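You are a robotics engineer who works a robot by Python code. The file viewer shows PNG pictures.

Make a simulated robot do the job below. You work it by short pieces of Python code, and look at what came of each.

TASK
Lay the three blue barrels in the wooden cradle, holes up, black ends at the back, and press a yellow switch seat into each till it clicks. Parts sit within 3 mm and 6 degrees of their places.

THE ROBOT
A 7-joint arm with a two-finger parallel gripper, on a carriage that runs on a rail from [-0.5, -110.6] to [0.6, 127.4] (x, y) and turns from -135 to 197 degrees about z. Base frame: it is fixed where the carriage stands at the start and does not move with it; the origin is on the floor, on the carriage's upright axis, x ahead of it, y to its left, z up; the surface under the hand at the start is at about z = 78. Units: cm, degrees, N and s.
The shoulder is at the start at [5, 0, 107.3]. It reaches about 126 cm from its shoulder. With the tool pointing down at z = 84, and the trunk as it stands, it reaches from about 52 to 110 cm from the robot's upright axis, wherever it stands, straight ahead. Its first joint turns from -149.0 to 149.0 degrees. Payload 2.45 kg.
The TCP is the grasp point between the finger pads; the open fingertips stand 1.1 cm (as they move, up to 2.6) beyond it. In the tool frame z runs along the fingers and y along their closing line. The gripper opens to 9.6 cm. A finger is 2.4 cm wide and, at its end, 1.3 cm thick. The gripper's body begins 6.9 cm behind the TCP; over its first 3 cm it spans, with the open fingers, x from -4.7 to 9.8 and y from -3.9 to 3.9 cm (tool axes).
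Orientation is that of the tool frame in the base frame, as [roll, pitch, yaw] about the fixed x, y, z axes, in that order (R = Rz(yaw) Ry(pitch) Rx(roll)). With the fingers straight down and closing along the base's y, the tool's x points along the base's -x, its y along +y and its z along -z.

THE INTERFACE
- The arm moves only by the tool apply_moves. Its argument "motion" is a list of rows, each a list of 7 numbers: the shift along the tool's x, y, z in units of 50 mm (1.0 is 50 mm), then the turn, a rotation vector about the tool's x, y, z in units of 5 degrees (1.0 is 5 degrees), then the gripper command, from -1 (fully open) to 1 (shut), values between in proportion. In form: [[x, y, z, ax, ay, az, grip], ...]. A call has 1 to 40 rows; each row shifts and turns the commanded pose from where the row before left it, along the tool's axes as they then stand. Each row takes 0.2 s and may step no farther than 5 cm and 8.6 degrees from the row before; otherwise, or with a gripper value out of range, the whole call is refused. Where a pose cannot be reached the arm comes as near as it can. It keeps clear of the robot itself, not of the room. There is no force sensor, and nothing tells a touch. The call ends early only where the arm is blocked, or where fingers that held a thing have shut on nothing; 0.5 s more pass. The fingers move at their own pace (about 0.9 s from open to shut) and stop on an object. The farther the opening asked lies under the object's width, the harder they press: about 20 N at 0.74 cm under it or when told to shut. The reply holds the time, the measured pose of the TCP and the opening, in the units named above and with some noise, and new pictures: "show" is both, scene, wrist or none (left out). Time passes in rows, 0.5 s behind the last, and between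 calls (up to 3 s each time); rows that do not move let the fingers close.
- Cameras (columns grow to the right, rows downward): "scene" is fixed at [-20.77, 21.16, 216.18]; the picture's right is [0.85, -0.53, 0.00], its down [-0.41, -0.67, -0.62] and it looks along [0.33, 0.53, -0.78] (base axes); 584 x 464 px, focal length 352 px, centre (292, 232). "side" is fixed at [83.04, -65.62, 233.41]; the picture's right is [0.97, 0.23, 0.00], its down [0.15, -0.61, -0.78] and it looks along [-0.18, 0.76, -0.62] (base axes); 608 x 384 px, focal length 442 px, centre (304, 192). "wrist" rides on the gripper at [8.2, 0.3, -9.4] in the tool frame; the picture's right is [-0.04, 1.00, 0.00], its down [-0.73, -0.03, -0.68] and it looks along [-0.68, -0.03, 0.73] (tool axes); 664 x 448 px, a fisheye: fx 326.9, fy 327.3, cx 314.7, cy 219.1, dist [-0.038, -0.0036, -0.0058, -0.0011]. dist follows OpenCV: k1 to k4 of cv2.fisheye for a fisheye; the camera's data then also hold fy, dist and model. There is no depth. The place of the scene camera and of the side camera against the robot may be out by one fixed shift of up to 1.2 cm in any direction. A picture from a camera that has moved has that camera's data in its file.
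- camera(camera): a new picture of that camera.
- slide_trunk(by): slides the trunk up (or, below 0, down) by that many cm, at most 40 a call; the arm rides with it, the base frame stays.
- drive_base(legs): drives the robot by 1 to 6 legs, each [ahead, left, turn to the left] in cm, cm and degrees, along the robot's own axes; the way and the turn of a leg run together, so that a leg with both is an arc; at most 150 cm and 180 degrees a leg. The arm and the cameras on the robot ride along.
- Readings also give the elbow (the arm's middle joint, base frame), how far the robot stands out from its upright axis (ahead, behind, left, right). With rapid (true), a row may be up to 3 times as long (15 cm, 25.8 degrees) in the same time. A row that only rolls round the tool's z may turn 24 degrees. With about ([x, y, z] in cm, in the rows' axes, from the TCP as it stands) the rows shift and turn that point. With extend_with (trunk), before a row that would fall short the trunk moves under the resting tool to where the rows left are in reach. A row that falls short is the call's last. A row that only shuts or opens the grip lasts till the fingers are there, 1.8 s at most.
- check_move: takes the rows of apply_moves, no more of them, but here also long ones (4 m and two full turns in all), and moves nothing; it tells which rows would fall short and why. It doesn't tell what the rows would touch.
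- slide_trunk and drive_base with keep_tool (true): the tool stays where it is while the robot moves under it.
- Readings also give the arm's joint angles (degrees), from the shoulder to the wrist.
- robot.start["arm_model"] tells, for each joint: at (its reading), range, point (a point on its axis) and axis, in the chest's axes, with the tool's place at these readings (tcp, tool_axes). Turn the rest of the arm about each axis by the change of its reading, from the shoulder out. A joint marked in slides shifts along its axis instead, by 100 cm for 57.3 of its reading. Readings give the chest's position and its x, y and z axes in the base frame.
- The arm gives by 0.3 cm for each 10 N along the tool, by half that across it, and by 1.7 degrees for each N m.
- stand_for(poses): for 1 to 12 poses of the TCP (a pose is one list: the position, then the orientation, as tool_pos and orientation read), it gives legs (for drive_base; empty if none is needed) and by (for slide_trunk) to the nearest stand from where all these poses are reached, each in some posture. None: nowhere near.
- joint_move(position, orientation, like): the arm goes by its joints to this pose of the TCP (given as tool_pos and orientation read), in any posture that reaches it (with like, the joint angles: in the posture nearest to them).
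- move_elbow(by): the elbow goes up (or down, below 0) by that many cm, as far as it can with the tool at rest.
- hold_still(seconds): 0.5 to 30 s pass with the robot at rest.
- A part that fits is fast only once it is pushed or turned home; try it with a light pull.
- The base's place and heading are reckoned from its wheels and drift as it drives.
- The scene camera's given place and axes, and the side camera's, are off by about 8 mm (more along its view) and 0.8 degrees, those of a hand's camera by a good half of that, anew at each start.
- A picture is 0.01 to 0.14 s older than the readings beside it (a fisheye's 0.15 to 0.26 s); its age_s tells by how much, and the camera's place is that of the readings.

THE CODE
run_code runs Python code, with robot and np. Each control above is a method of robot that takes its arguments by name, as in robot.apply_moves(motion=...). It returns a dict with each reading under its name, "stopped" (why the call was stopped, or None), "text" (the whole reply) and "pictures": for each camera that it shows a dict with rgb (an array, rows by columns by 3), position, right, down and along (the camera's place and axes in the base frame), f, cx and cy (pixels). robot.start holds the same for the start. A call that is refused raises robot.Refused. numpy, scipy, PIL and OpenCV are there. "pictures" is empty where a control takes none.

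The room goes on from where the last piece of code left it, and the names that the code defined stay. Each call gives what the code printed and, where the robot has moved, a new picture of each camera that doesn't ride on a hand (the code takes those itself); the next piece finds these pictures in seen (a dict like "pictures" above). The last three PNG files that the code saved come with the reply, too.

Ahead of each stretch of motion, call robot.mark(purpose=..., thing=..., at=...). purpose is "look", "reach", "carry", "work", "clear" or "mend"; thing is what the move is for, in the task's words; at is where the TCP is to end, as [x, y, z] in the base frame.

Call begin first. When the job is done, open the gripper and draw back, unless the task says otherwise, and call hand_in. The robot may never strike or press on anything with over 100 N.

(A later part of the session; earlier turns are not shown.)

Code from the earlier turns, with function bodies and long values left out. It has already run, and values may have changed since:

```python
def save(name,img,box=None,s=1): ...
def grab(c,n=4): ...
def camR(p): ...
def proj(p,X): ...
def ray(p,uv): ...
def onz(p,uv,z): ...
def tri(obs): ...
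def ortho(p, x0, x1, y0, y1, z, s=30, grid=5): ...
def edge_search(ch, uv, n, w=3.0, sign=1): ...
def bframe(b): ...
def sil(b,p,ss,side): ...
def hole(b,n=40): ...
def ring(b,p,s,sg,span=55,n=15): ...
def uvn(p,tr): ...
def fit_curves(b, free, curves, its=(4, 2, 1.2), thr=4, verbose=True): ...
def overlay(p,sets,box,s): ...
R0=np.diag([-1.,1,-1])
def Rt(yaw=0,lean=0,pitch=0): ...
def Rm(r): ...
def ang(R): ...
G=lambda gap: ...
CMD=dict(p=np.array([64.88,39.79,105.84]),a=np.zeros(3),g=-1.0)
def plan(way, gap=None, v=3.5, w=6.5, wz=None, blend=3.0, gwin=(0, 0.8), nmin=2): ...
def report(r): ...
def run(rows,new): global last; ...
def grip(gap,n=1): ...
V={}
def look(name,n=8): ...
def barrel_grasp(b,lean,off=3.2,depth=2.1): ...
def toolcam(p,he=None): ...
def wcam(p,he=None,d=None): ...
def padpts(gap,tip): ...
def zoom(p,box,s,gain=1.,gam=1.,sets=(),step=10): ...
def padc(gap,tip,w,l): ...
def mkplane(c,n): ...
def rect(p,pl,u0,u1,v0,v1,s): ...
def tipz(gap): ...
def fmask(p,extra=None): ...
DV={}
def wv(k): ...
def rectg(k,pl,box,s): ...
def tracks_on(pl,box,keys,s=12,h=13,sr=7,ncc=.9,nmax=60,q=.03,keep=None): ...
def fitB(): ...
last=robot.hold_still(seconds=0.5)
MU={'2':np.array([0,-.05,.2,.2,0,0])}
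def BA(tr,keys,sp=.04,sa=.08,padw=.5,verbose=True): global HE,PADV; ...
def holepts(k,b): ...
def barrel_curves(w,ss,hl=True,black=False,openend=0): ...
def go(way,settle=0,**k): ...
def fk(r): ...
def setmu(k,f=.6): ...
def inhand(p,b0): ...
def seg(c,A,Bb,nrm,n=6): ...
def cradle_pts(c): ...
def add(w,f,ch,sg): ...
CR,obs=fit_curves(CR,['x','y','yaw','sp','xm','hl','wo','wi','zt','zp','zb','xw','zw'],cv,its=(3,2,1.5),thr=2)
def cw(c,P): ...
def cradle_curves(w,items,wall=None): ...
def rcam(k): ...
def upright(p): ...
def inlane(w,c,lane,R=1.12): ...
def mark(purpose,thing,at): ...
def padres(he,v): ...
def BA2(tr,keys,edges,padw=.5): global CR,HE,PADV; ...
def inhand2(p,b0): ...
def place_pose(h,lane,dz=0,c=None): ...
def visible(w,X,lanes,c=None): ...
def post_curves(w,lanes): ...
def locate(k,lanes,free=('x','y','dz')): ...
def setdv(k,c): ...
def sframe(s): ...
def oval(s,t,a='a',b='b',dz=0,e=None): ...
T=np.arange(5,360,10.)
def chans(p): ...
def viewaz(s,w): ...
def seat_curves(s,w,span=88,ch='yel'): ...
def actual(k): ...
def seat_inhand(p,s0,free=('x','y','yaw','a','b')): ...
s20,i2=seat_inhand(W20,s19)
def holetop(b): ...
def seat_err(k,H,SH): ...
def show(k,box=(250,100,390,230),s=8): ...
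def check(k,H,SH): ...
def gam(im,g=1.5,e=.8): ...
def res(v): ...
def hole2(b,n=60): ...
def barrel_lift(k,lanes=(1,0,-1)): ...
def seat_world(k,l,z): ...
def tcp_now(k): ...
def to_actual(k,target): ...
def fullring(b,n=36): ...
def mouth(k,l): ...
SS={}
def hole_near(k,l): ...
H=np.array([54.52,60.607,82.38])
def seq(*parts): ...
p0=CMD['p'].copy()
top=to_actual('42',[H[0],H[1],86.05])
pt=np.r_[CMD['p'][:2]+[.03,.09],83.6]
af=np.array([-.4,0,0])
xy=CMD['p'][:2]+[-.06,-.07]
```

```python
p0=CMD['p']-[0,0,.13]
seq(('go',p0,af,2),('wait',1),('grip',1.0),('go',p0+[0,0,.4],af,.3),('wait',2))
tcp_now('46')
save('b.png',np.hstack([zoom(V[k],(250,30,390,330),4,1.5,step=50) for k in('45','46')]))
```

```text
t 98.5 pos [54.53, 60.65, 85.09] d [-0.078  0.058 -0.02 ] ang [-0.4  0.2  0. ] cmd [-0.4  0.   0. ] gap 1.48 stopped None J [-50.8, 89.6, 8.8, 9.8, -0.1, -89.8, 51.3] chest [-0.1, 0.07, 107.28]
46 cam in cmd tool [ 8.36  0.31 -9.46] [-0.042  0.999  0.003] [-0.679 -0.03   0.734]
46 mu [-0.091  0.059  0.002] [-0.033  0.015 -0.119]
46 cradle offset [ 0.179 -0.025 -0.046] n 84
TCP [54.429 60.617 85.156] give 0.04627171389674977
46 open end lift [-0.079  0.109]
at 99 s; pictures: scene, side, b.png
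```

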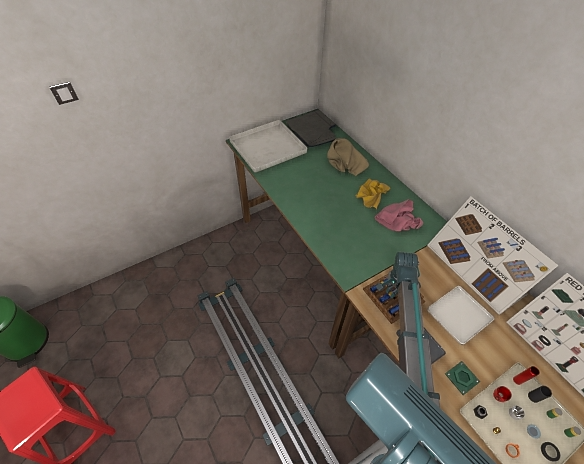

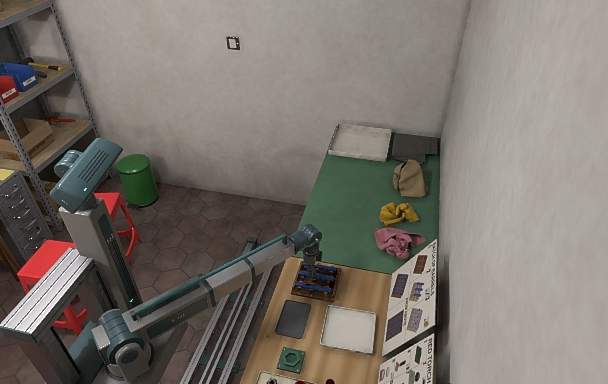

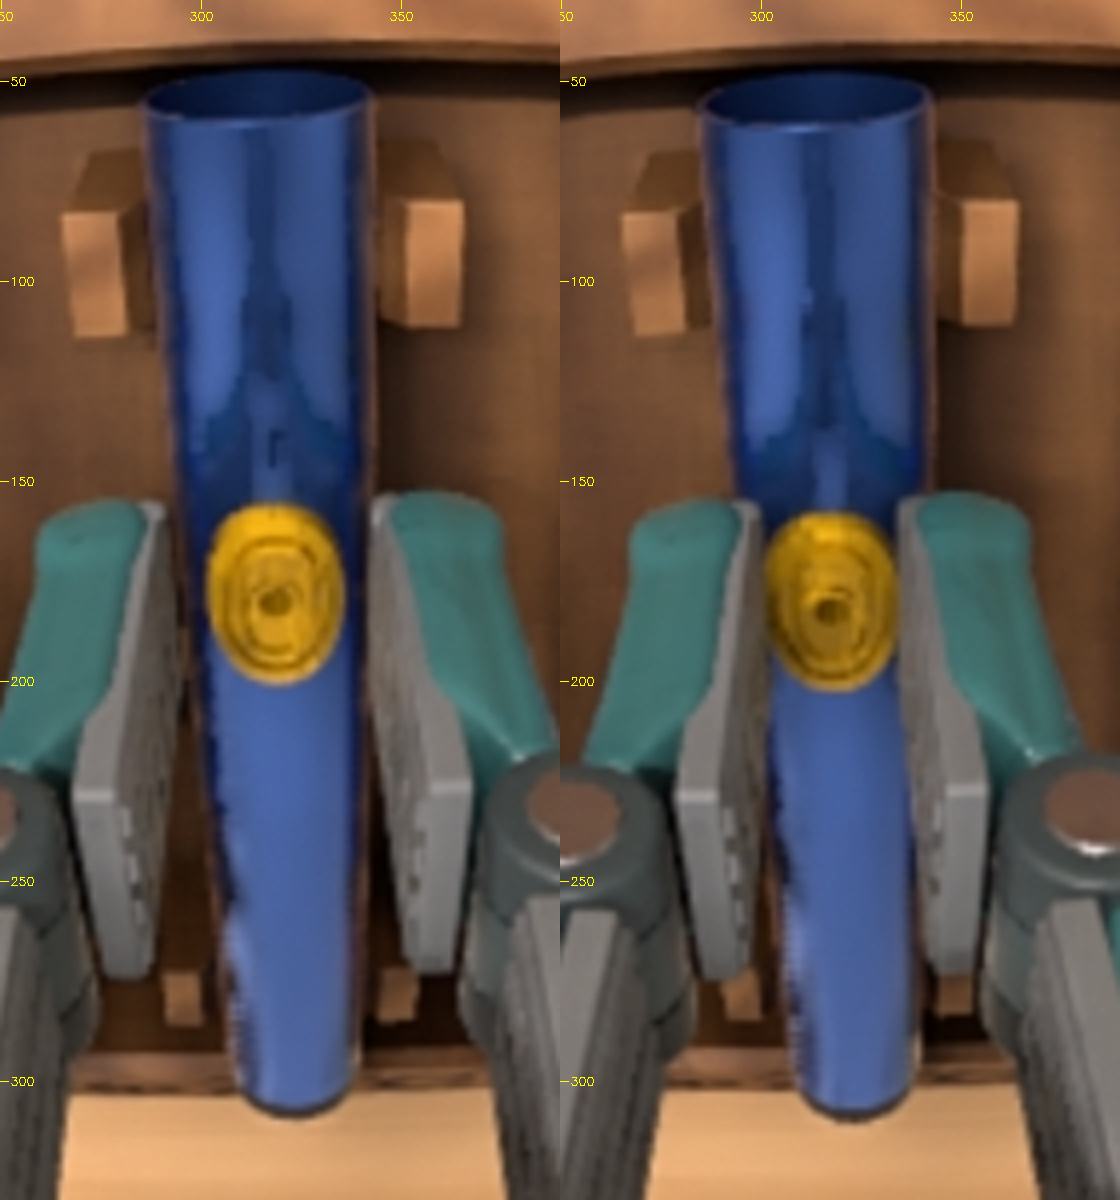

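```python
pt=CMD['p']+[.05,0,-.36]
mark('work','set the middle barrel back on its pads after the light pull',pt)
seq(('go',pt,af,.3),('wait',3),('grip',G(2.4)))
s=seat_world('47',0,82.60);barrel_lift('47',(1,0));b=mouth('47',0);print('lane y at hole',cw(CR,[-2.8,0,0]))
w=wv('47');b2=dict(b,R=1.12);ss=np.linspace(-8,8,40)
save('a.png',zoom(V['47'],(130,30,520,330),3.4,1.5,step=50,sets=[(proj(w,f[0]),(0,255,0)) for f in(fullring(b),sil(b2,w,ss,1),sil(b2,w,ss,-1))]))
```

```text
t 100.4 pos [54.66, 60.71, 84.83] d [0.002 0.118 0.08 ] ang [-0.4  0.2  0. ] cmd [-0.4  0.   0. ] gap 2.44 stopped None J [-50.7, 89.3, 8.8, 9.8, -0.1, -89.5, 51.2] chest [-0.1, 0.07, 107.28]
47 cam in cmd tool [ 8.23   0.221 -9.45 ] [-0.042  0.999  0.002] [-0.679 -0.03   0.734]
47 mu [-0.003  0.02   0.015] [ 0.012  0.03  -0.142]
47 cradle offset [ 0.133  0.02  -0.079] n 82
{'x': 54.53, 'y': 60.582, 'z': 82.6, 'yaw': 0.068, 'a': 1.135, 'b': 0.698, 'e': 2.284, 'th': -0.3} mad 0.09 39
TCP [54.525 60.572 84.829]
47 open end lift [-0.04   0.097]
47 0 mouth dx,dy,R [-0.021 -0.009  1.091]
lane y at hole [54.514 60.607  0.   ]
at 100 s; pictures: scene, side, a.png
```

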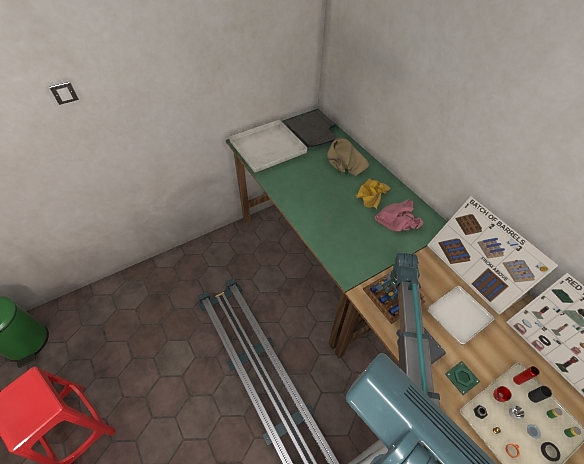

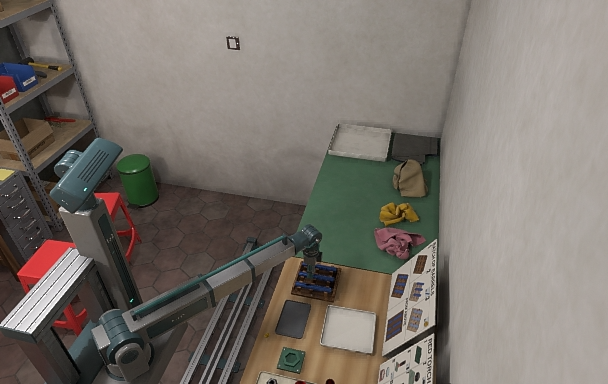

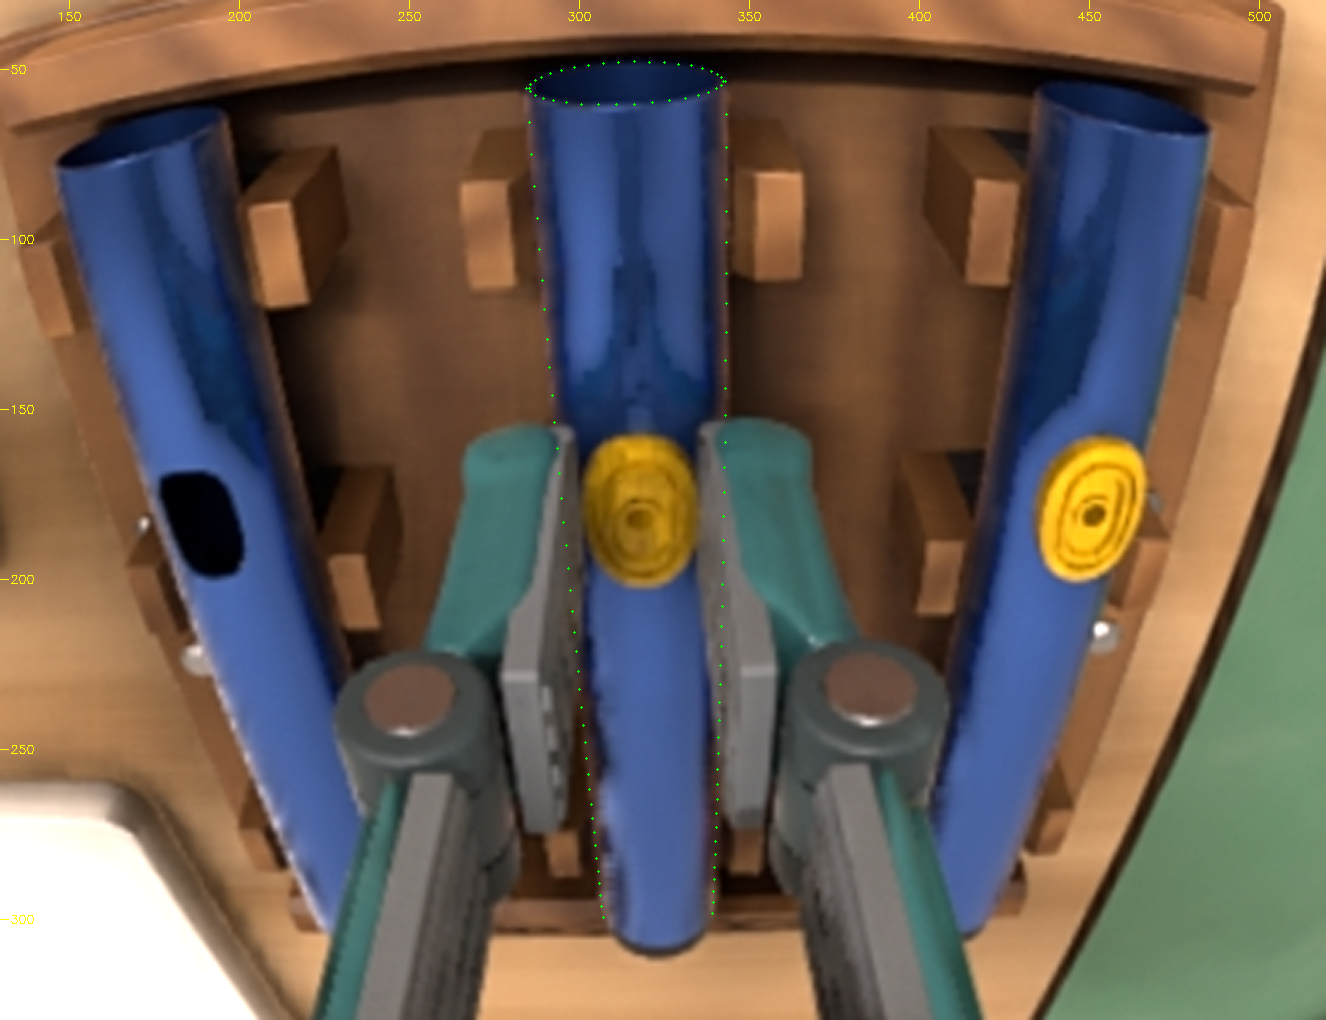

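```python
up=CMD['p']+[0,0,2.5]
mark('clear','yellow switch seat in the middle barrel',up)
go([(up,af)],v=2)
s,_=fit_curves(dict(SS[3],z=78.66),['x','y','yaw'],seat_curves(SS[3],wv('38'))[:1]+seat_curves(SS[3],wv('18'))[:1],its=(3,2,1.5))
ag=np.array([s['yaw'],0,0]);pg=np.array([s['x']+.1,s['y'],s['z']+2.2])
rows,new=plan([(np.r_[pg[:2],up[2]],ag),(pg+[0,0,1.6],ag)],blend=4,v=3);print(robot.check_move(motion=rows)['text'])
mark('reach','yellow switch seat (on the table, right)',pg)
run(rows+[[0,0,0,0,0,0,new['g']]]*3,new)
p=look('48');w,c=locate('48',(-1,0,1));setdv('48',c);w=wv('48')
s,_=fit_curves(s,['x','y'],seat_curves(s,w),its=(8,4,2))
s,_=fit_curves(s,['x','y','z','yaw'],seat_curves(s,w)+seat_curves(s,wv('38'))[:1]+seat_curves(s,wv('18'))[:1],its=(3,2,1.5));SS[3]=s
fit_curves(s,['x','y','a','b','yaw'],seat_curves(s,w),its=(3,2,1.5))
save('a.png',p['rgb'],None,2);save('b.png',zoom(p,(270,110,370,210),9,1.2,1,sets=[(proj(w,oval(s,T)[0]),(0,255,0))]))
```

```text
t 101.7 pos [54.5, 60.63, 87.24] d [-0.158  0.038 -0.01 ] ang [-0.4  0.2  0. ] cmd [-0.4  0.   0. ] gap 2.44 stopped None J [-50.8, 91.2, 8.8, 9.8, -0.1, -91.3, 51.3] chest [-0.1, 0.07, 107.28]
{'x': 43.831, 'y': 29.183, 'z': 78.66, 'yaw': 57.175, 'a': 1.12, 'b': 0.715, 'e': 2.284, 'th': -0.3} mad 0.22 50
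every row is in reach
t 105.4 pos [43.9, 29.14, 82.62] d [-0.031 -0.043  0.16 ] ang [57.2 -0.2 -0.1] cmd [57.175  0.     0.   ] gap 2.44 stopped None J [-36.8, 86.4, 0.3, 1.2, 0.2, -86.4, -20.5] chest [-0.1, 0.07, 107.28]
48 cam in cmd tool [ 8.324  0.355 -9.5  ] [-0.04   0.999 -0.001] [-0.678 -0.026  0.735]
48 mu [-0.093 -0.043  0.127] [ 0.03   0.208 -0.015]
Traceback (most recent call last):
  File "code71", line 10, in <module>
    p=look('48');w,c=locate('48',(-1,0,1));setdv('48',c);w=wv('48')
                     ~~~~~~^^^^^^^^^^^^^^^
  File "code34", line 23, in locate
    c,obs=fit_curves(dict(CR,x=CR['x']-d[0],y=CR['y']-d[1],dz=-d[2]),list(free),post_curves(w,lanes),its=(3,2,1.5),thr=3,verbose=False)
          ~~~~~~~~~~^^^^^^^^^^^^^^^^^^^^^^^^^^^^^^^^^^^^^^^^^^^^^^^^^^^^^^^^^^^^^^^^^^^^^^^^^^^^^^^^^^^^^^^^^^^^^^^^^^^^^^^^^^^^^^^^^^^
  File "code5", line 50, in fit_curves
    s=least_squares(res,[b[k] for k in free],loss='soft_l1',f_scale=.3);b.update(zip(free,s.x))
  File "code5", line 49, in res
    return np.concatenate([((proj(p,fn(bb)[0])-e)*n).sum(1)[ok] for p,fn,e,n,ok in obs])
           ~~~~~~~~~~~~~~^^^^^^^^^^^^^^^^^^^^^^^^^^^^^^^^^^^^^^^^^^^^^^^^^^^^^^^^^^^^^^^
ValueError: need at least one array to concatenate
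at 105 s; pictures: scene, side
```

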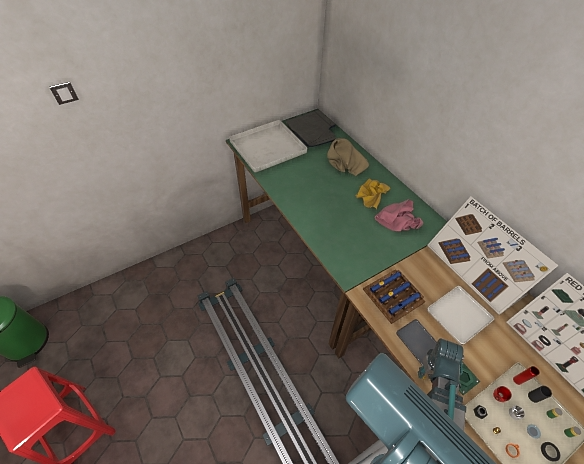

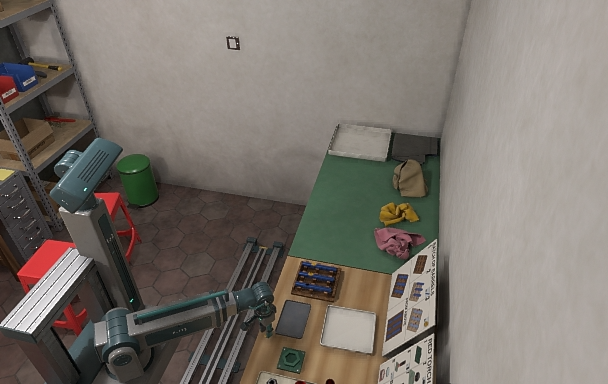

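```python
def dv_read(k): setmu(k,1);DV[k]=MU[k]+[-.09,-.03,.04,0,0,0]
dv_read('48');w=wv('48');p=V['48']
s,_=fit_curves(s,['x','y'],seat_curves(s,w),its=(8,4,2))
s,_=fit_curves(s,['x','y','z','yaw'],seat_curves(s,w)+seat_curves(s,wv('38'))[:1]+seat_curves(s,wv('18'))[:1],its=(3,2,1.5));SS[3]=s
s48,_=fit_curves(dict(s,z=78.69),['x','y','a','b','yaw'],seat_curves(s,w),its=(3,2,1.5))
save('a.png',p['rgb'],None,2);save('b.png',zoom(p,(270,110,370,210),9,1.2,1,sets=[(proj(w,oval(s48,T)[0]),(0,255,0))]))
```

```text
48 mu [-0.093 -0.043  0.127] [ 0.03   0.208 -0.015]
{'x': 43.852, 'y': 29.16, 'z': 78.66, 'yaw': 57.175, 'a': 1.12, 'b': 0.715, 'e': 2.284, 'th': -0.3} mad 0.54 39
{'x': 43.845, 'y': 29.17, 'z': 78.651, 'yaw': 52.41, 'a': 1.12, 'b': 0.715, 'e': 2.284, 'th': -0.3} mad 0.3 89
{'x': 43.84, 'y': 29.167, 'z': 78.69, 'yaw': 50.625, 'a': 1.097, 'b': 0.709, 'e': 2.284, 'th': -0.3} mad 0.2 39
at 105 s; pictures: a.png, b.png
```

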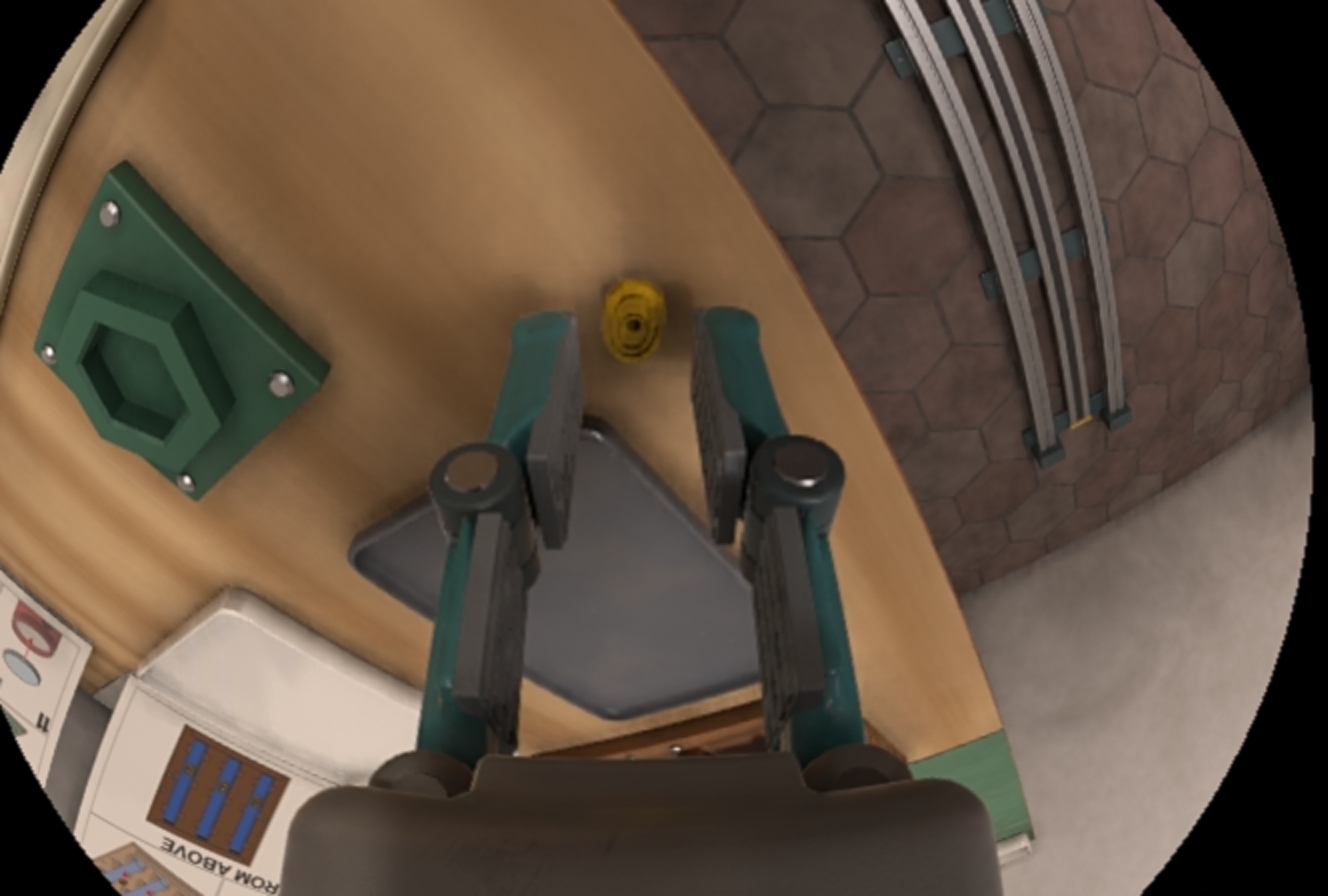

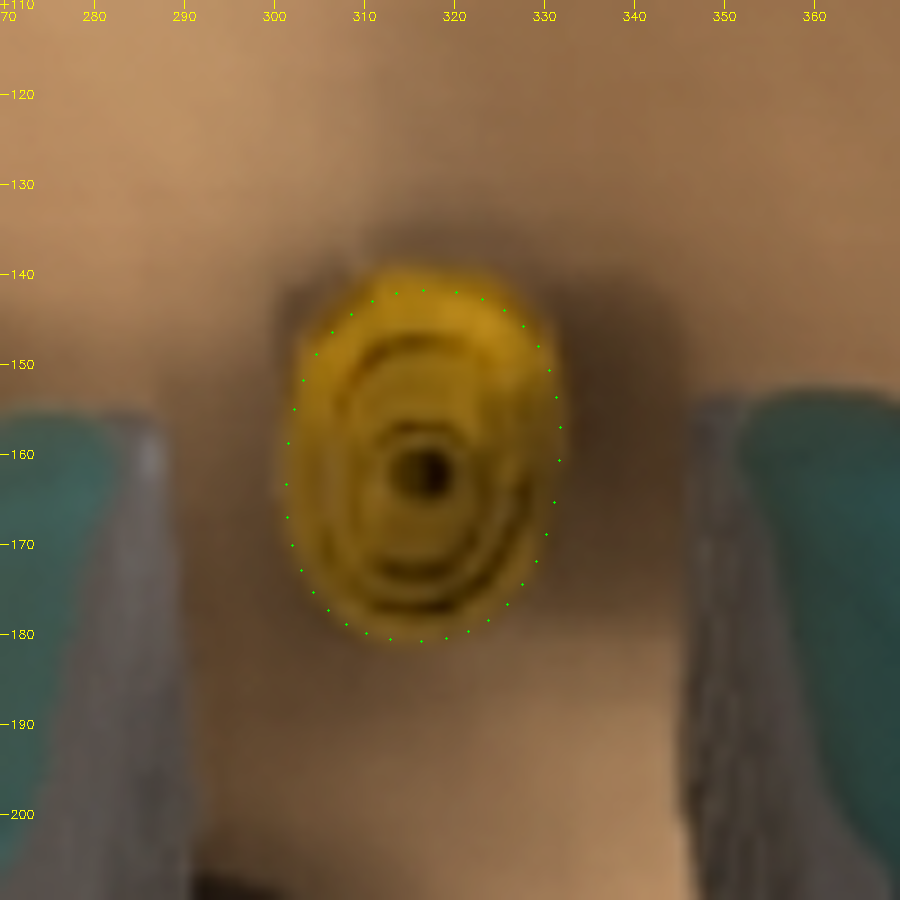

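```python
ag=np.array([51.5,0,0]);s=SS[3]
go([(to_actual('48',[43.83,29.155,80.93]),ag)],v=.8,settle=3)
p=look('49');dv_read('49');w=wv('49')
s_,_=fit_curves(dict(s,z=78.66),['x','y','yaw','a','b'],seat_curves(s,w),its=(4,2,1.5))
pa,R=actual('49');st=R.T@(sframe(s_)[0]-pa);print('seat in tool',st)
save('b.png',zoom(p,(270,130,370,230),9,1.5,1,sets=[(proj(w,oval(s_,T)[0]),(0,255,0))]))
```

```text
t 106.9 pos [43.97, 29.29, 80.81] d [-0.043  0.062  0.047] ang [51.6 -0.2  0. ] cmd [51.5  0.   0. ] gap 2.44 stopped None J [-36.8, 84.3, 0.4, 1.3, 0.2, -84.4, -14.8] chest [-0.1, 0.07, 107.28]
49 cam in cmd tool [ 8.265  0.176 -9.437] [-0.039  0.999 -0.004] [-0.679 -0.024  0.733]
49 mu [-0.028 -0.01   0.026] [0.227 0.259 0.012]
{'x': 43.887, 'y': 29.097, 'z': 78.66, 'yaw': 48.786, 'a': 1.11, 'b': 0.714, 'e': 2.284, 'th': -0.3} mad 0.2 39
seat in tool [ 0.077 -0.064  2.168]
at 107 s; pictures: scene, side, b.png
```

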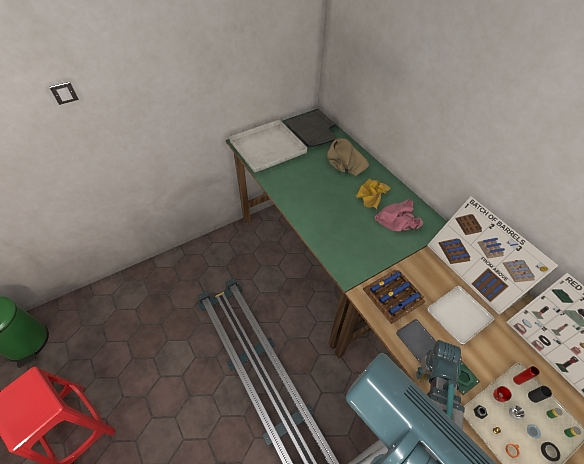

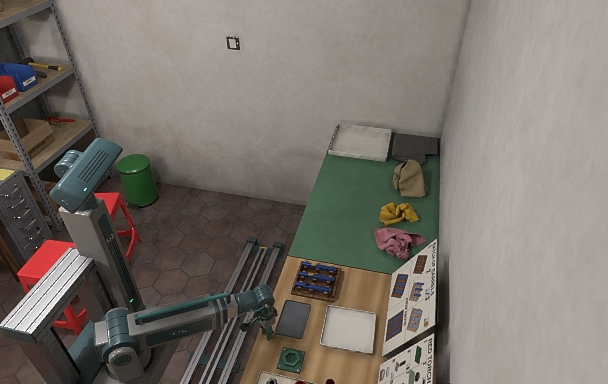

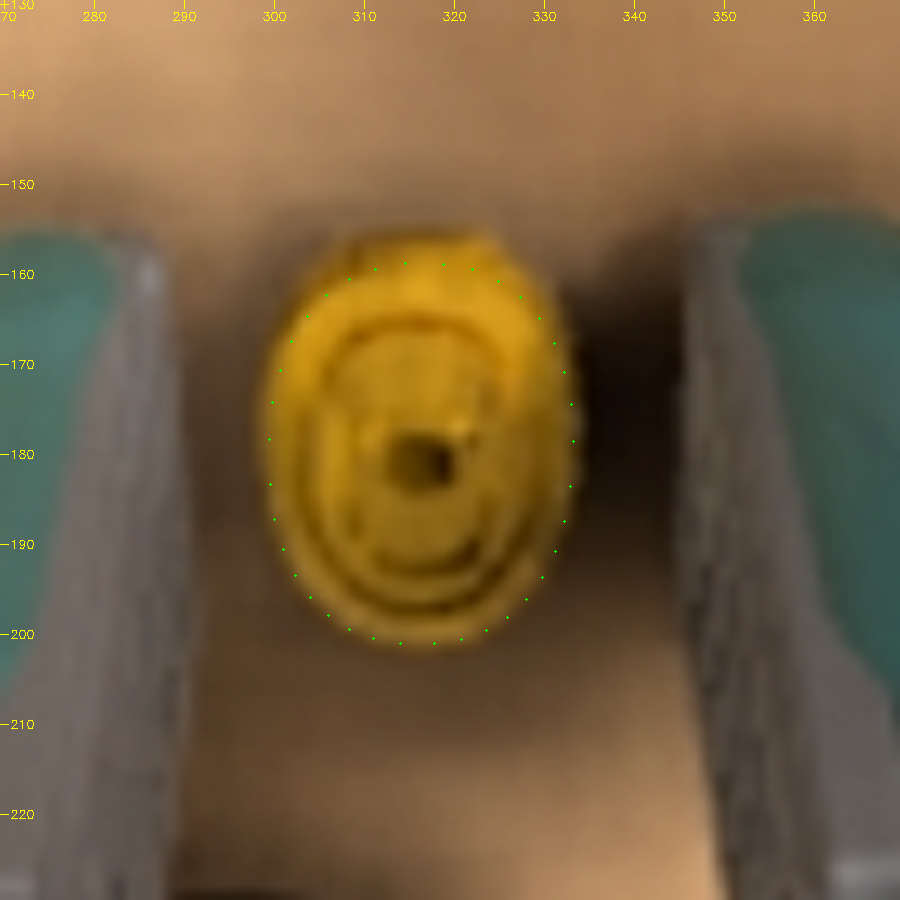

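```python
run([[0,0,0,0,0,0,1.0]],dict(g=1.0))
p=look('50');SH,i1=seat_inhand(p,dict(s20,x=-.08,z=-st[2]))
assert 1.35<last['finger_gap']<1.6
H=np.array([54.475,54.65,82.38]);af=np.array([-.6,0,0])
ph=H+[0,0,.2]-(Rt(*af)@R0)@sframe(dict(SH,y=-.008))[0]+[.13,0,0]
mark('carry','yellow switch seat to the hole of the right barrel',ph+[0,0,.33])
p0=CMD['p'].copy()
rows,new=plan([(np.r_[p0[:2]+[.2,.2],ph[2]+3.5],CMD['a']),(ph+[0,0,3.5],af),(ph+[0,0,1.0],af)],blend=3,v=2.5);print(robot.check_move(motion=rows)['text'])
run(rows+[[0,0,0,0,0,0,1.0]]*3,new)
e,s=check('51',H,SH)
hn=hole_near('51',-1);mouth('51',-1)
save('a.png',show('51'));save('b.png',i1)
```

```text
t 107.7 pos [43.96, 29.28, 80.82] d [-0.053  0.052  0.057] ang [51.6 -0.2  0. ] cmd [51.5  0.   0. ] gap 1.51 stopped None J [-36.8, 84.3, 0.4, 1.3, 0.2, -84.4, -14.8] chest [-0.1, 0.07, 107.28]
50 cam in cmd tool [ 8.265  0.176 -9.447] [-0.039  0.999 -0.004] [-0.679 -0.024  0.733]
{'x': -0.059, 'y': 0.004, 'z': -2.168, 'yaw': -2.824, 'a': 1.122, 'b': 0.705, 'e': 2.284, 'th': -0.3} mad 0.29 32
every row is in reach
t 111.8 pos [54.48, 54.59, 85.79] d [-0.184 -0.067  0.042] ang [-0.5 -0.1 -0.1] cmd [-0.6  0.   0. ] gap 1.51 stopped None J [-47.8, 90.1, 7.5, 8.3, 0.0, -89.9, 48.3] chest [-0.1, 0.07, 107.28]
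51 cam in cmd tool [ 8.295  0.036 -9.422] [-0.038  0.999 -0.003] [-0.68  -0.024  0.733]
51 mu [-0.151 -0.128  0.026] [ 0.261 -0.053  0.114]
51 cradle offset [0.171 0.13  0.005] n 140
51 seat minus home [-0.038 -0.105  0.995] ang [-0.486 -0.262 -0.051]
{'x': -0.099, 'y': -0.006, 'z': -2.168, 'yaw': 0.036, 'a': 1.139, 'b': 0.691, 'e': 2.284, 'th': -0.3} mad 0.14 39
hole [54.455 54.639 82.41 ] n 40
51 -1 mouth dx,dy,R [-0.061  0.034  1.1  ]
at 112 s; pictures: scene, side, a.png, b.png
```

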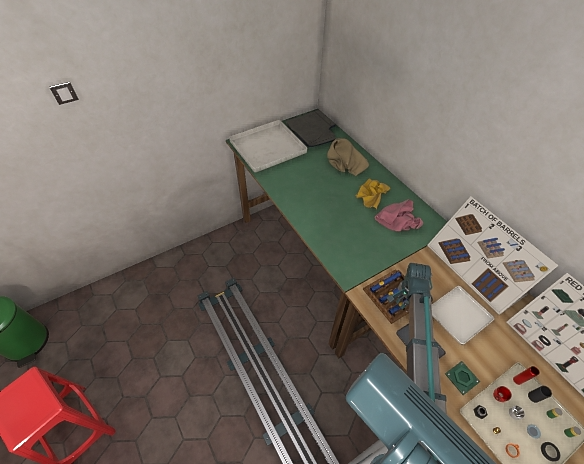

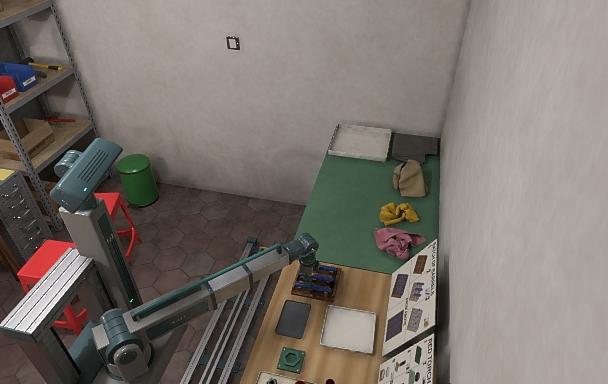

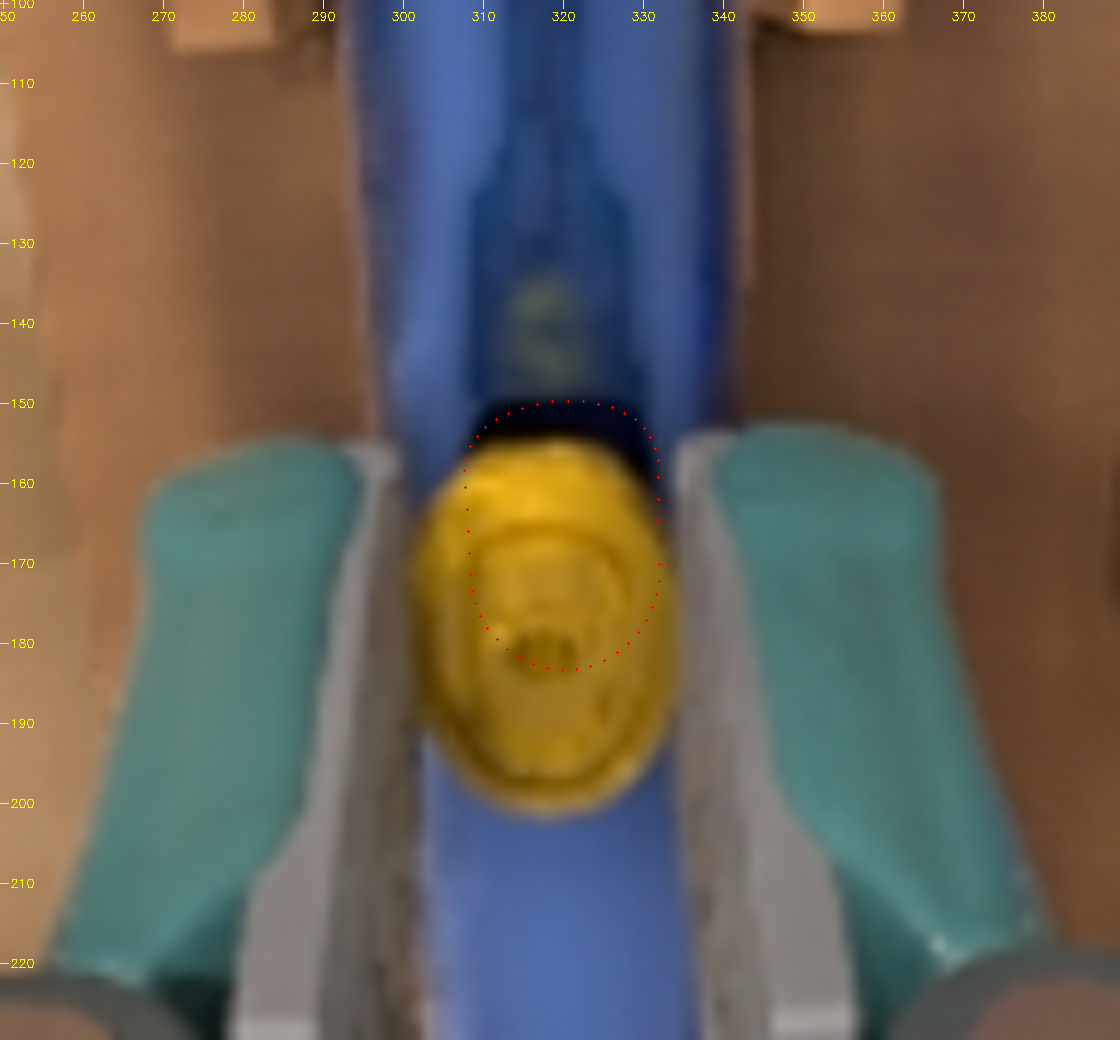

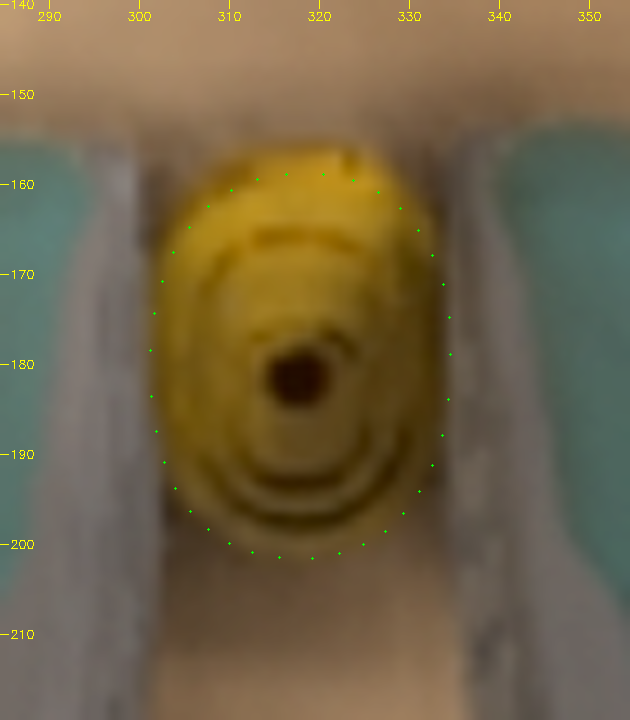

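```python
SH.update(x=-.072,y=-.007);H=np.array([54.465,54.64,82.38]);e=seat_err('51',H,SH);af=np.array([-.3,0,0])
pt=CMD['p']-e+[.015,0,.24]
go([(np.r_[pt[:2],CMD['p'][2]-.25],af),(pt,af)],v=.25,blend=.1,settle=2)
e,s=check('52',H,SH)
save('a.png',show('52'))
```

```text
51 seat minus home [-0.041 -0.107  0.995] ang [-0.486 -0.262 -0.051]
t 113.3 pos [54.64, 54.75, 85.14] d [-0.08  -0.014  0.146] ang [-0.5 -0.1 -0.1] cmd [-0.3  0.   0. ] gap 1.51 stopped None J [-47.8, 89.6, 7.6, 8.4, 0.0, -89.4, 48.3] chest [-0.11, 0.06, 107.28]
52 cam in cmd tool [ 8.251  0.163 -9.476] [-0.044  0.999 -0.001] [-0.68  -0.029  0.733]
52 mu [-0.042 -0.032  0.116] [ 0.178 -0.063 -0.227]
52 cradle offset [ 0.156  0.077 -0.149] n 135
52 seat minus home [0.03  0.048 0.394] ang [-0.527 -0.178 -0.062]
{'x': -0.102, 'y': -0.011, 'z': -2.168, 'yaw': 0.205, 'a': 1.144, 'b': 0.69, 'e': 2.284, 'th': -0.3} mad 0.11 39
at 113 s; pictures: scene, side, a.png
```

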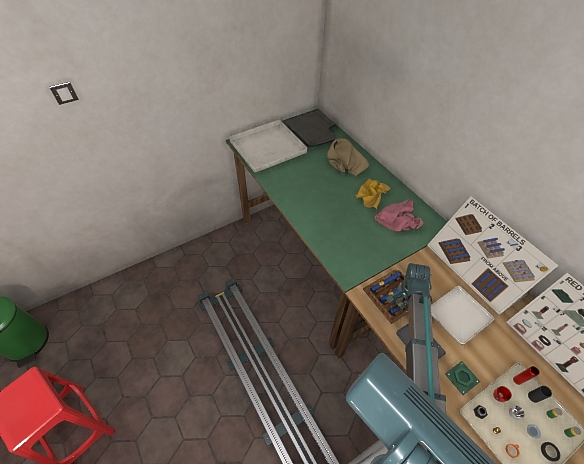

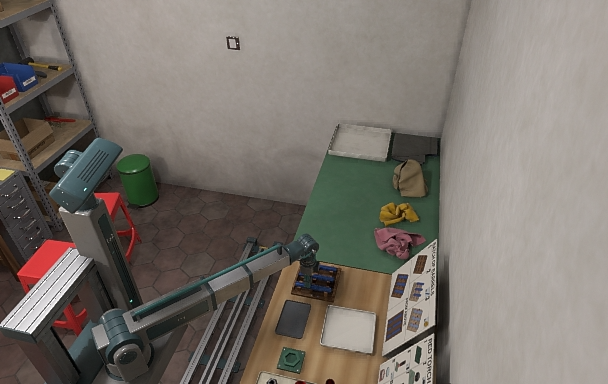

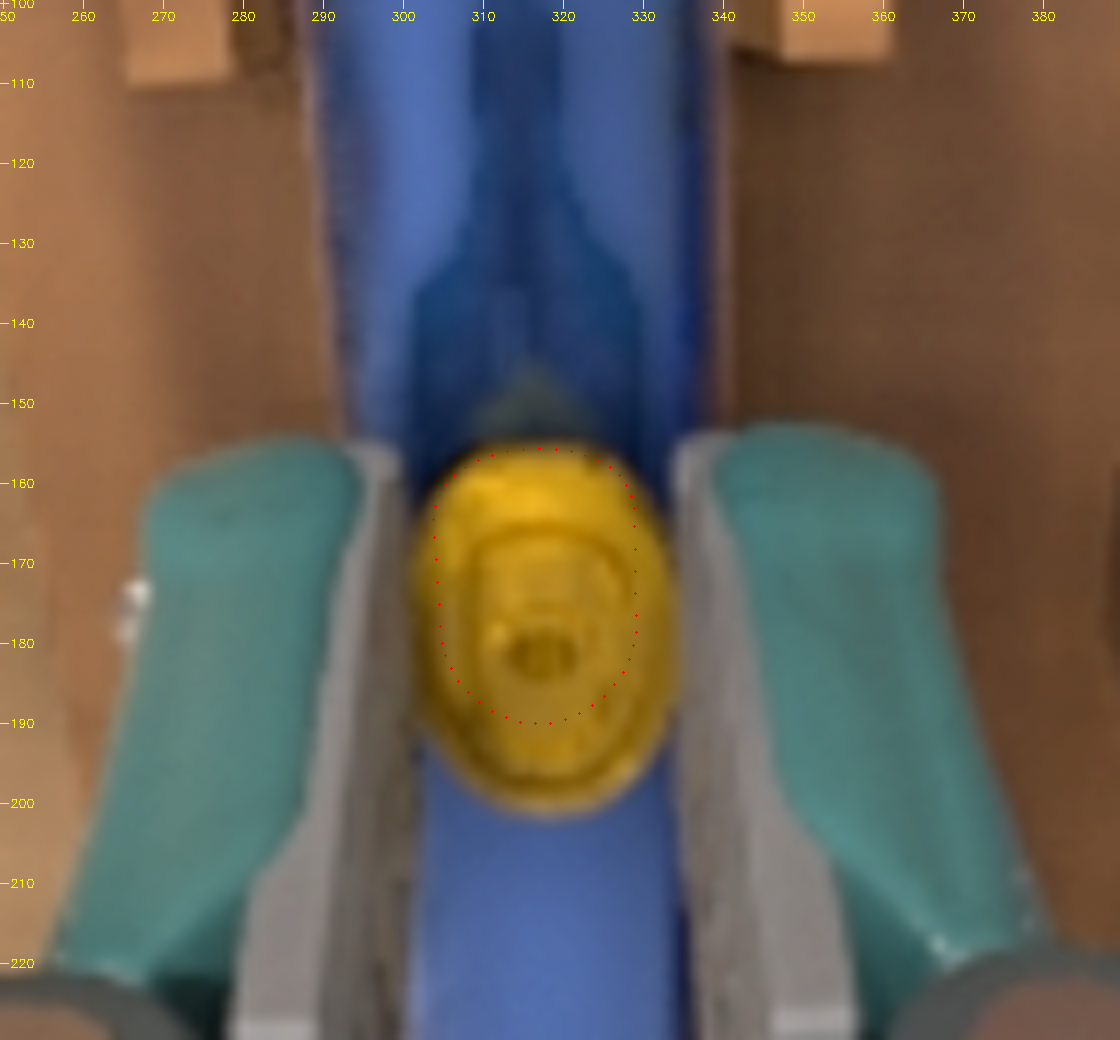

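```python
p0=CMD['p'].copy();top=to_actual('52',[H[0],H[1],86.05]);top[2]=86.03
mark('work','press the yellow switch seat into the right barrel with the shut fingertips',np.r_[top[:2],85.15])
seq(('go',p0+[0,-.025,.1],af,2),('grip',G(2.1)),('go',top,af,.8),('wait',2))
s=seat_world('53',-1,82.95);mouth('53',-1)
save('a.png',show('53'))
```

```text
t 115.2 pos [54.48, 54.69, 86.2] d [-0.141 -0.027  0.17 ] ang [-0.5 -0.1 -0. ] cmd [-0.3  0.   0. ] gap 2.08 stopped None J [-47.9, 90.3, 7.5, 8.4, 0.0, -90.3, 48.3] chest [-0.1, 0.07, 107.28]
53 cam in cmd tool [ 8.422  0.099 -9.47 ] [-0.043  0.999  0.001] [-0.679 -0.03   0.733]
53 mu [-0.179 -0.075  0.073] [ 0.05  -0.003 -0.207]
53 cradle offset [ 0.207  0.082 -0.083] n 134
{'x': 54.394, 'y': 54.659, 'z': 82.95, 'yaw': -9.302, 'a': 1.09, 'b': 0.726, 'e': 2.284, 'th': -0.3} mad 0.12 39
TCP [54.413 54.635 86.113]
53 -1 mouth dx,dy,R [-0.062  0.045  1.102]
at 115 s; pictures: scene, side, a.png
```

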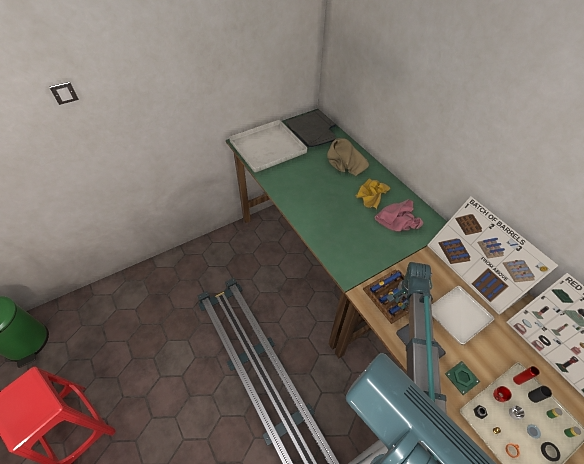

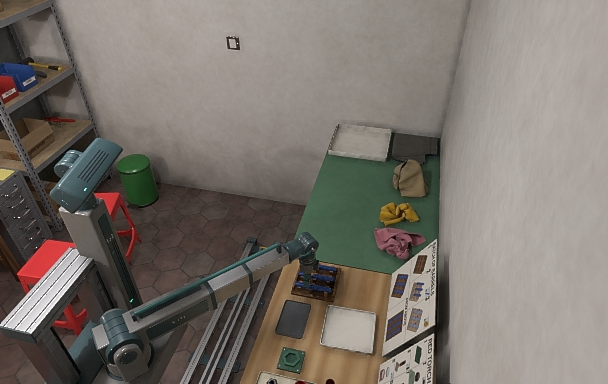

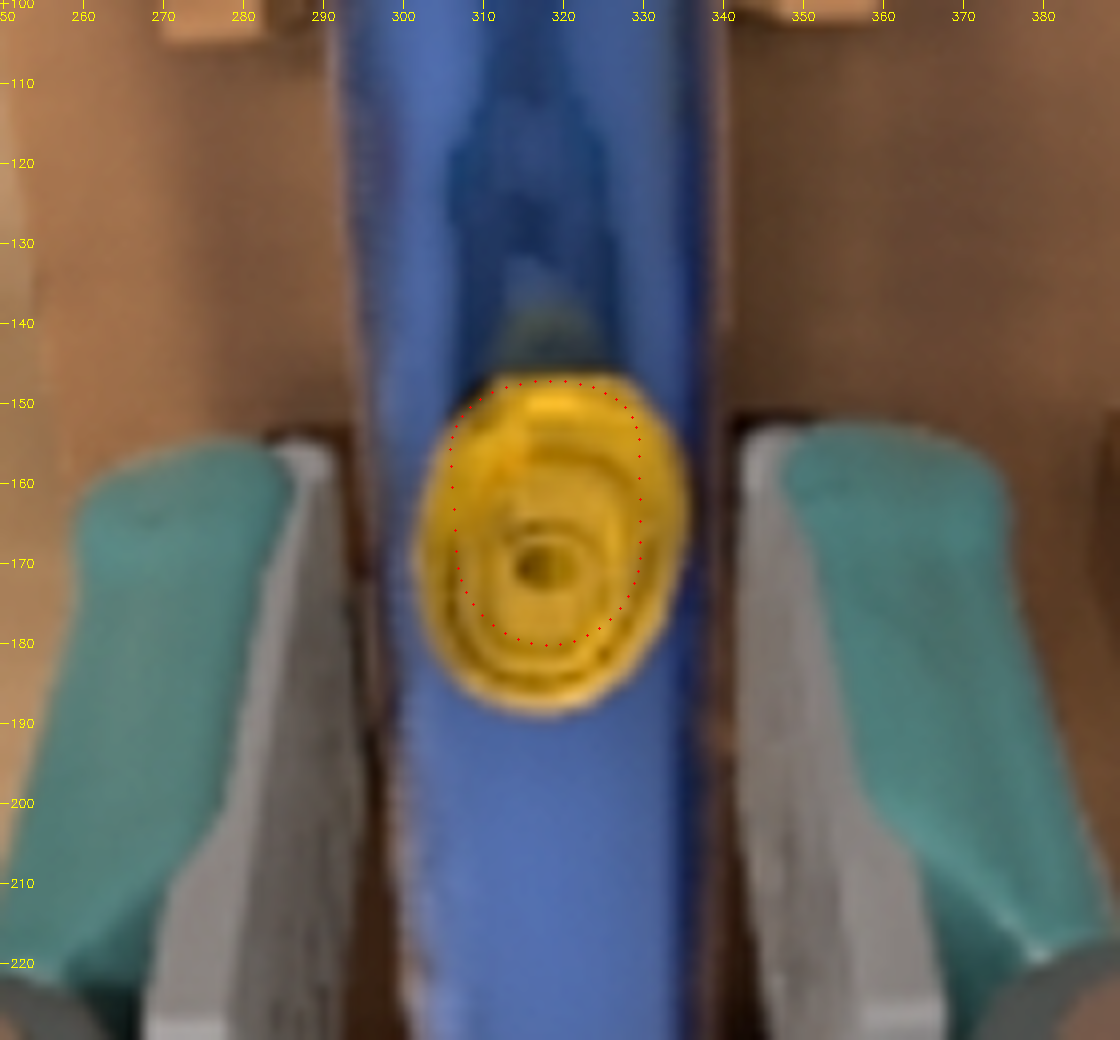

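```python
pt=to_actual('53',[54.46,54.645,85.15])
mark('mend','square the yellow switch seat in the right barrel\'s hole',pt)
go([(pt,af)],v=.5,settle=2)
s=seat_world('54',-1,82.95)
save('a.png',show('54'))
```

```text
t 116.5 pos [54.59, 54.66, 85.13] d [-0.077 -0.067  0.063] ang [-0.5 -0.1 -0.1] cmd [-0.3  0.   0. ] gap 2.08 stopped None J [-47.8, 89.6, 7.5, 8.4, 0.0, -89.5, 48.3] chest [-0.1, 0.07, 107.28]
54 cam in cmd tool [ 8.359  0.219 -9.553] [-0.043  0.999 -0.001] [-0.68  -0.029  0.733]
54 mu [-0.107 -0.071  0.09 ] [ 0.17  -0.05  -0.212]
54 cradle offset [ 0.175  0.13  -0.106] n 137
{'x': 54.37, 'y': 54.66, 'z': 82.95, 'yaw': -8.918, 'a': 1.093, 'b': 0.713, 'e': 2.284, 'th': -0.3} mad 0.18 39
TCP [54.493 54.597 85.173]
at 117 s; pictures: scene, side, a.png
```

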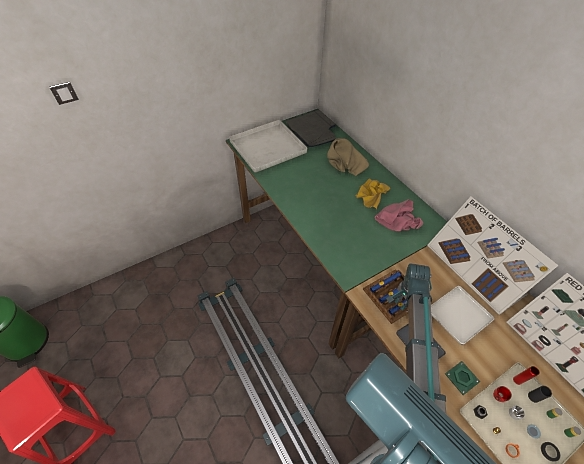

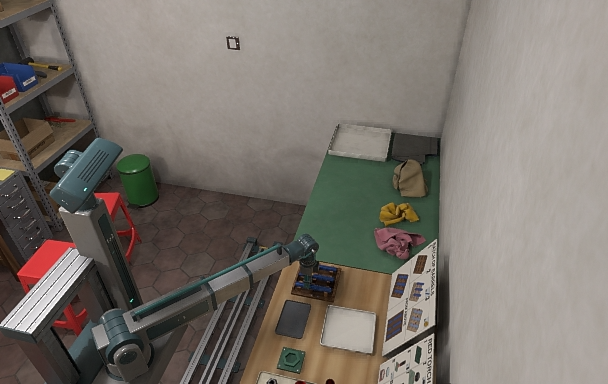

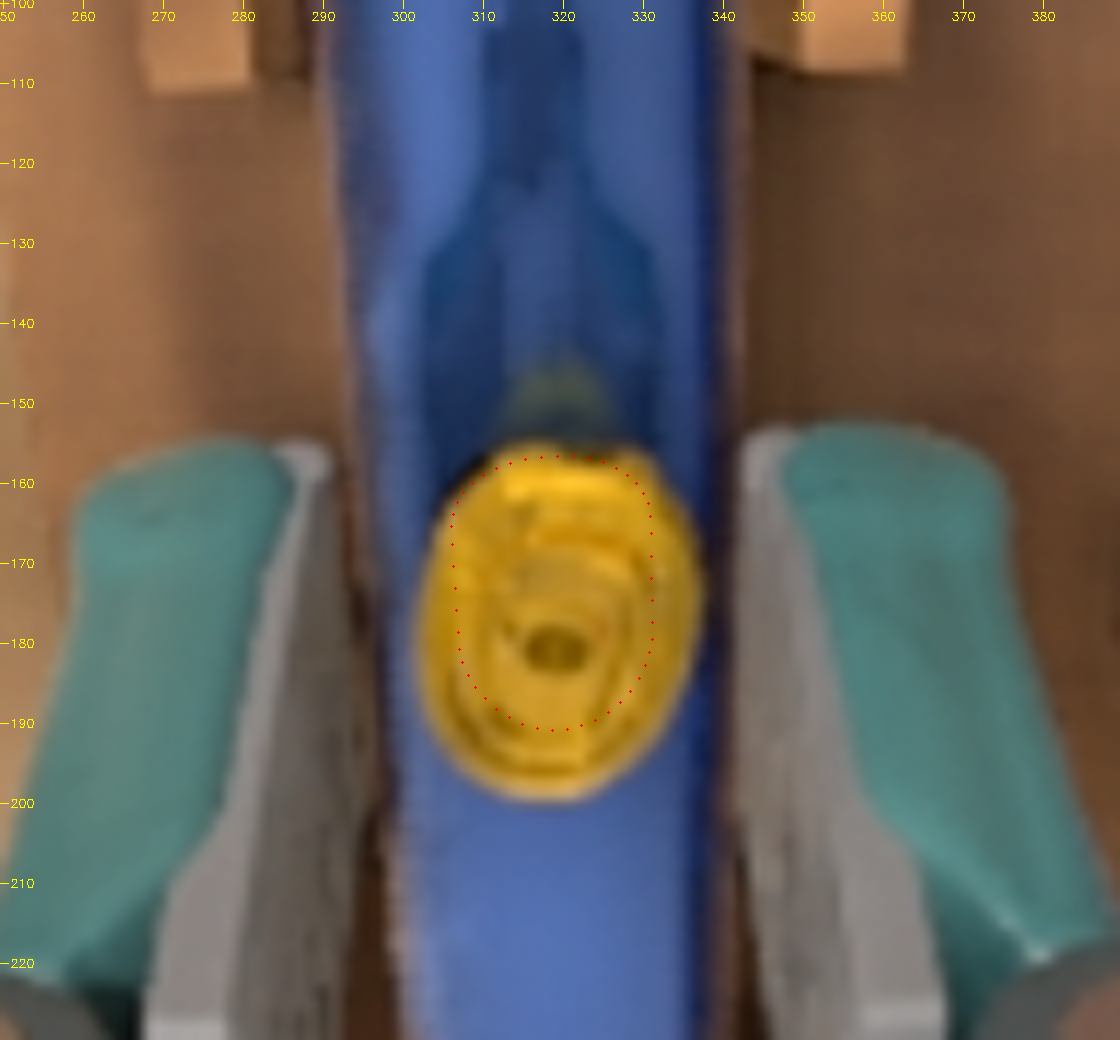

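```python
seq(('go',CMD['p']+[0,.035,0],af,2),('grip',1.0),('wait',1))
s=seat_world('55',-1,82.95);mouth('55',-1)
save('a.png',show('55'))
save('b.png',np.hstack([zoom(V[k],(295,145,341,210),9,1.6,.9) for k in('52','54','55')]))
```

```text
t 117.8 pos [54.69, 54.8, 85.13] d [0.023 0.038 0.063] ang [-0.5 -0.1 -0.1] cmd [-0.3  0.   0. ] gap 1.53 stopped None J [-47.8, 89.6, 7.6, 8.4, 0.0, -89.5, 48.3] chest [-0.1, 0.07, 107.28]
55 cam in cmd tool [ 8.198  0.115 -9.443] [-0.042  0.999 -0.003] [-0.68  -0.027  0.733]
55 mu [ 0.019 -0.039  0.053] [ 0.258 -0.04  -0.141]
55 cradle offset [ 0.104  0.076 -0.034] n 138
{'x': 54.393, 'y': 54.682, 'z': 82.95, 'yaw': -7.481, 'a': 1.088, 'b': 0.69, 'e': 2.284, 'th': -0.3} mad 0.18 39
TCP [54.563 54.686 85.102]
55 -1 mouth dx,dy,R [-0.053  0.047  1.095]
at 118 s; pictures: scene, side, a.png, b.png
```

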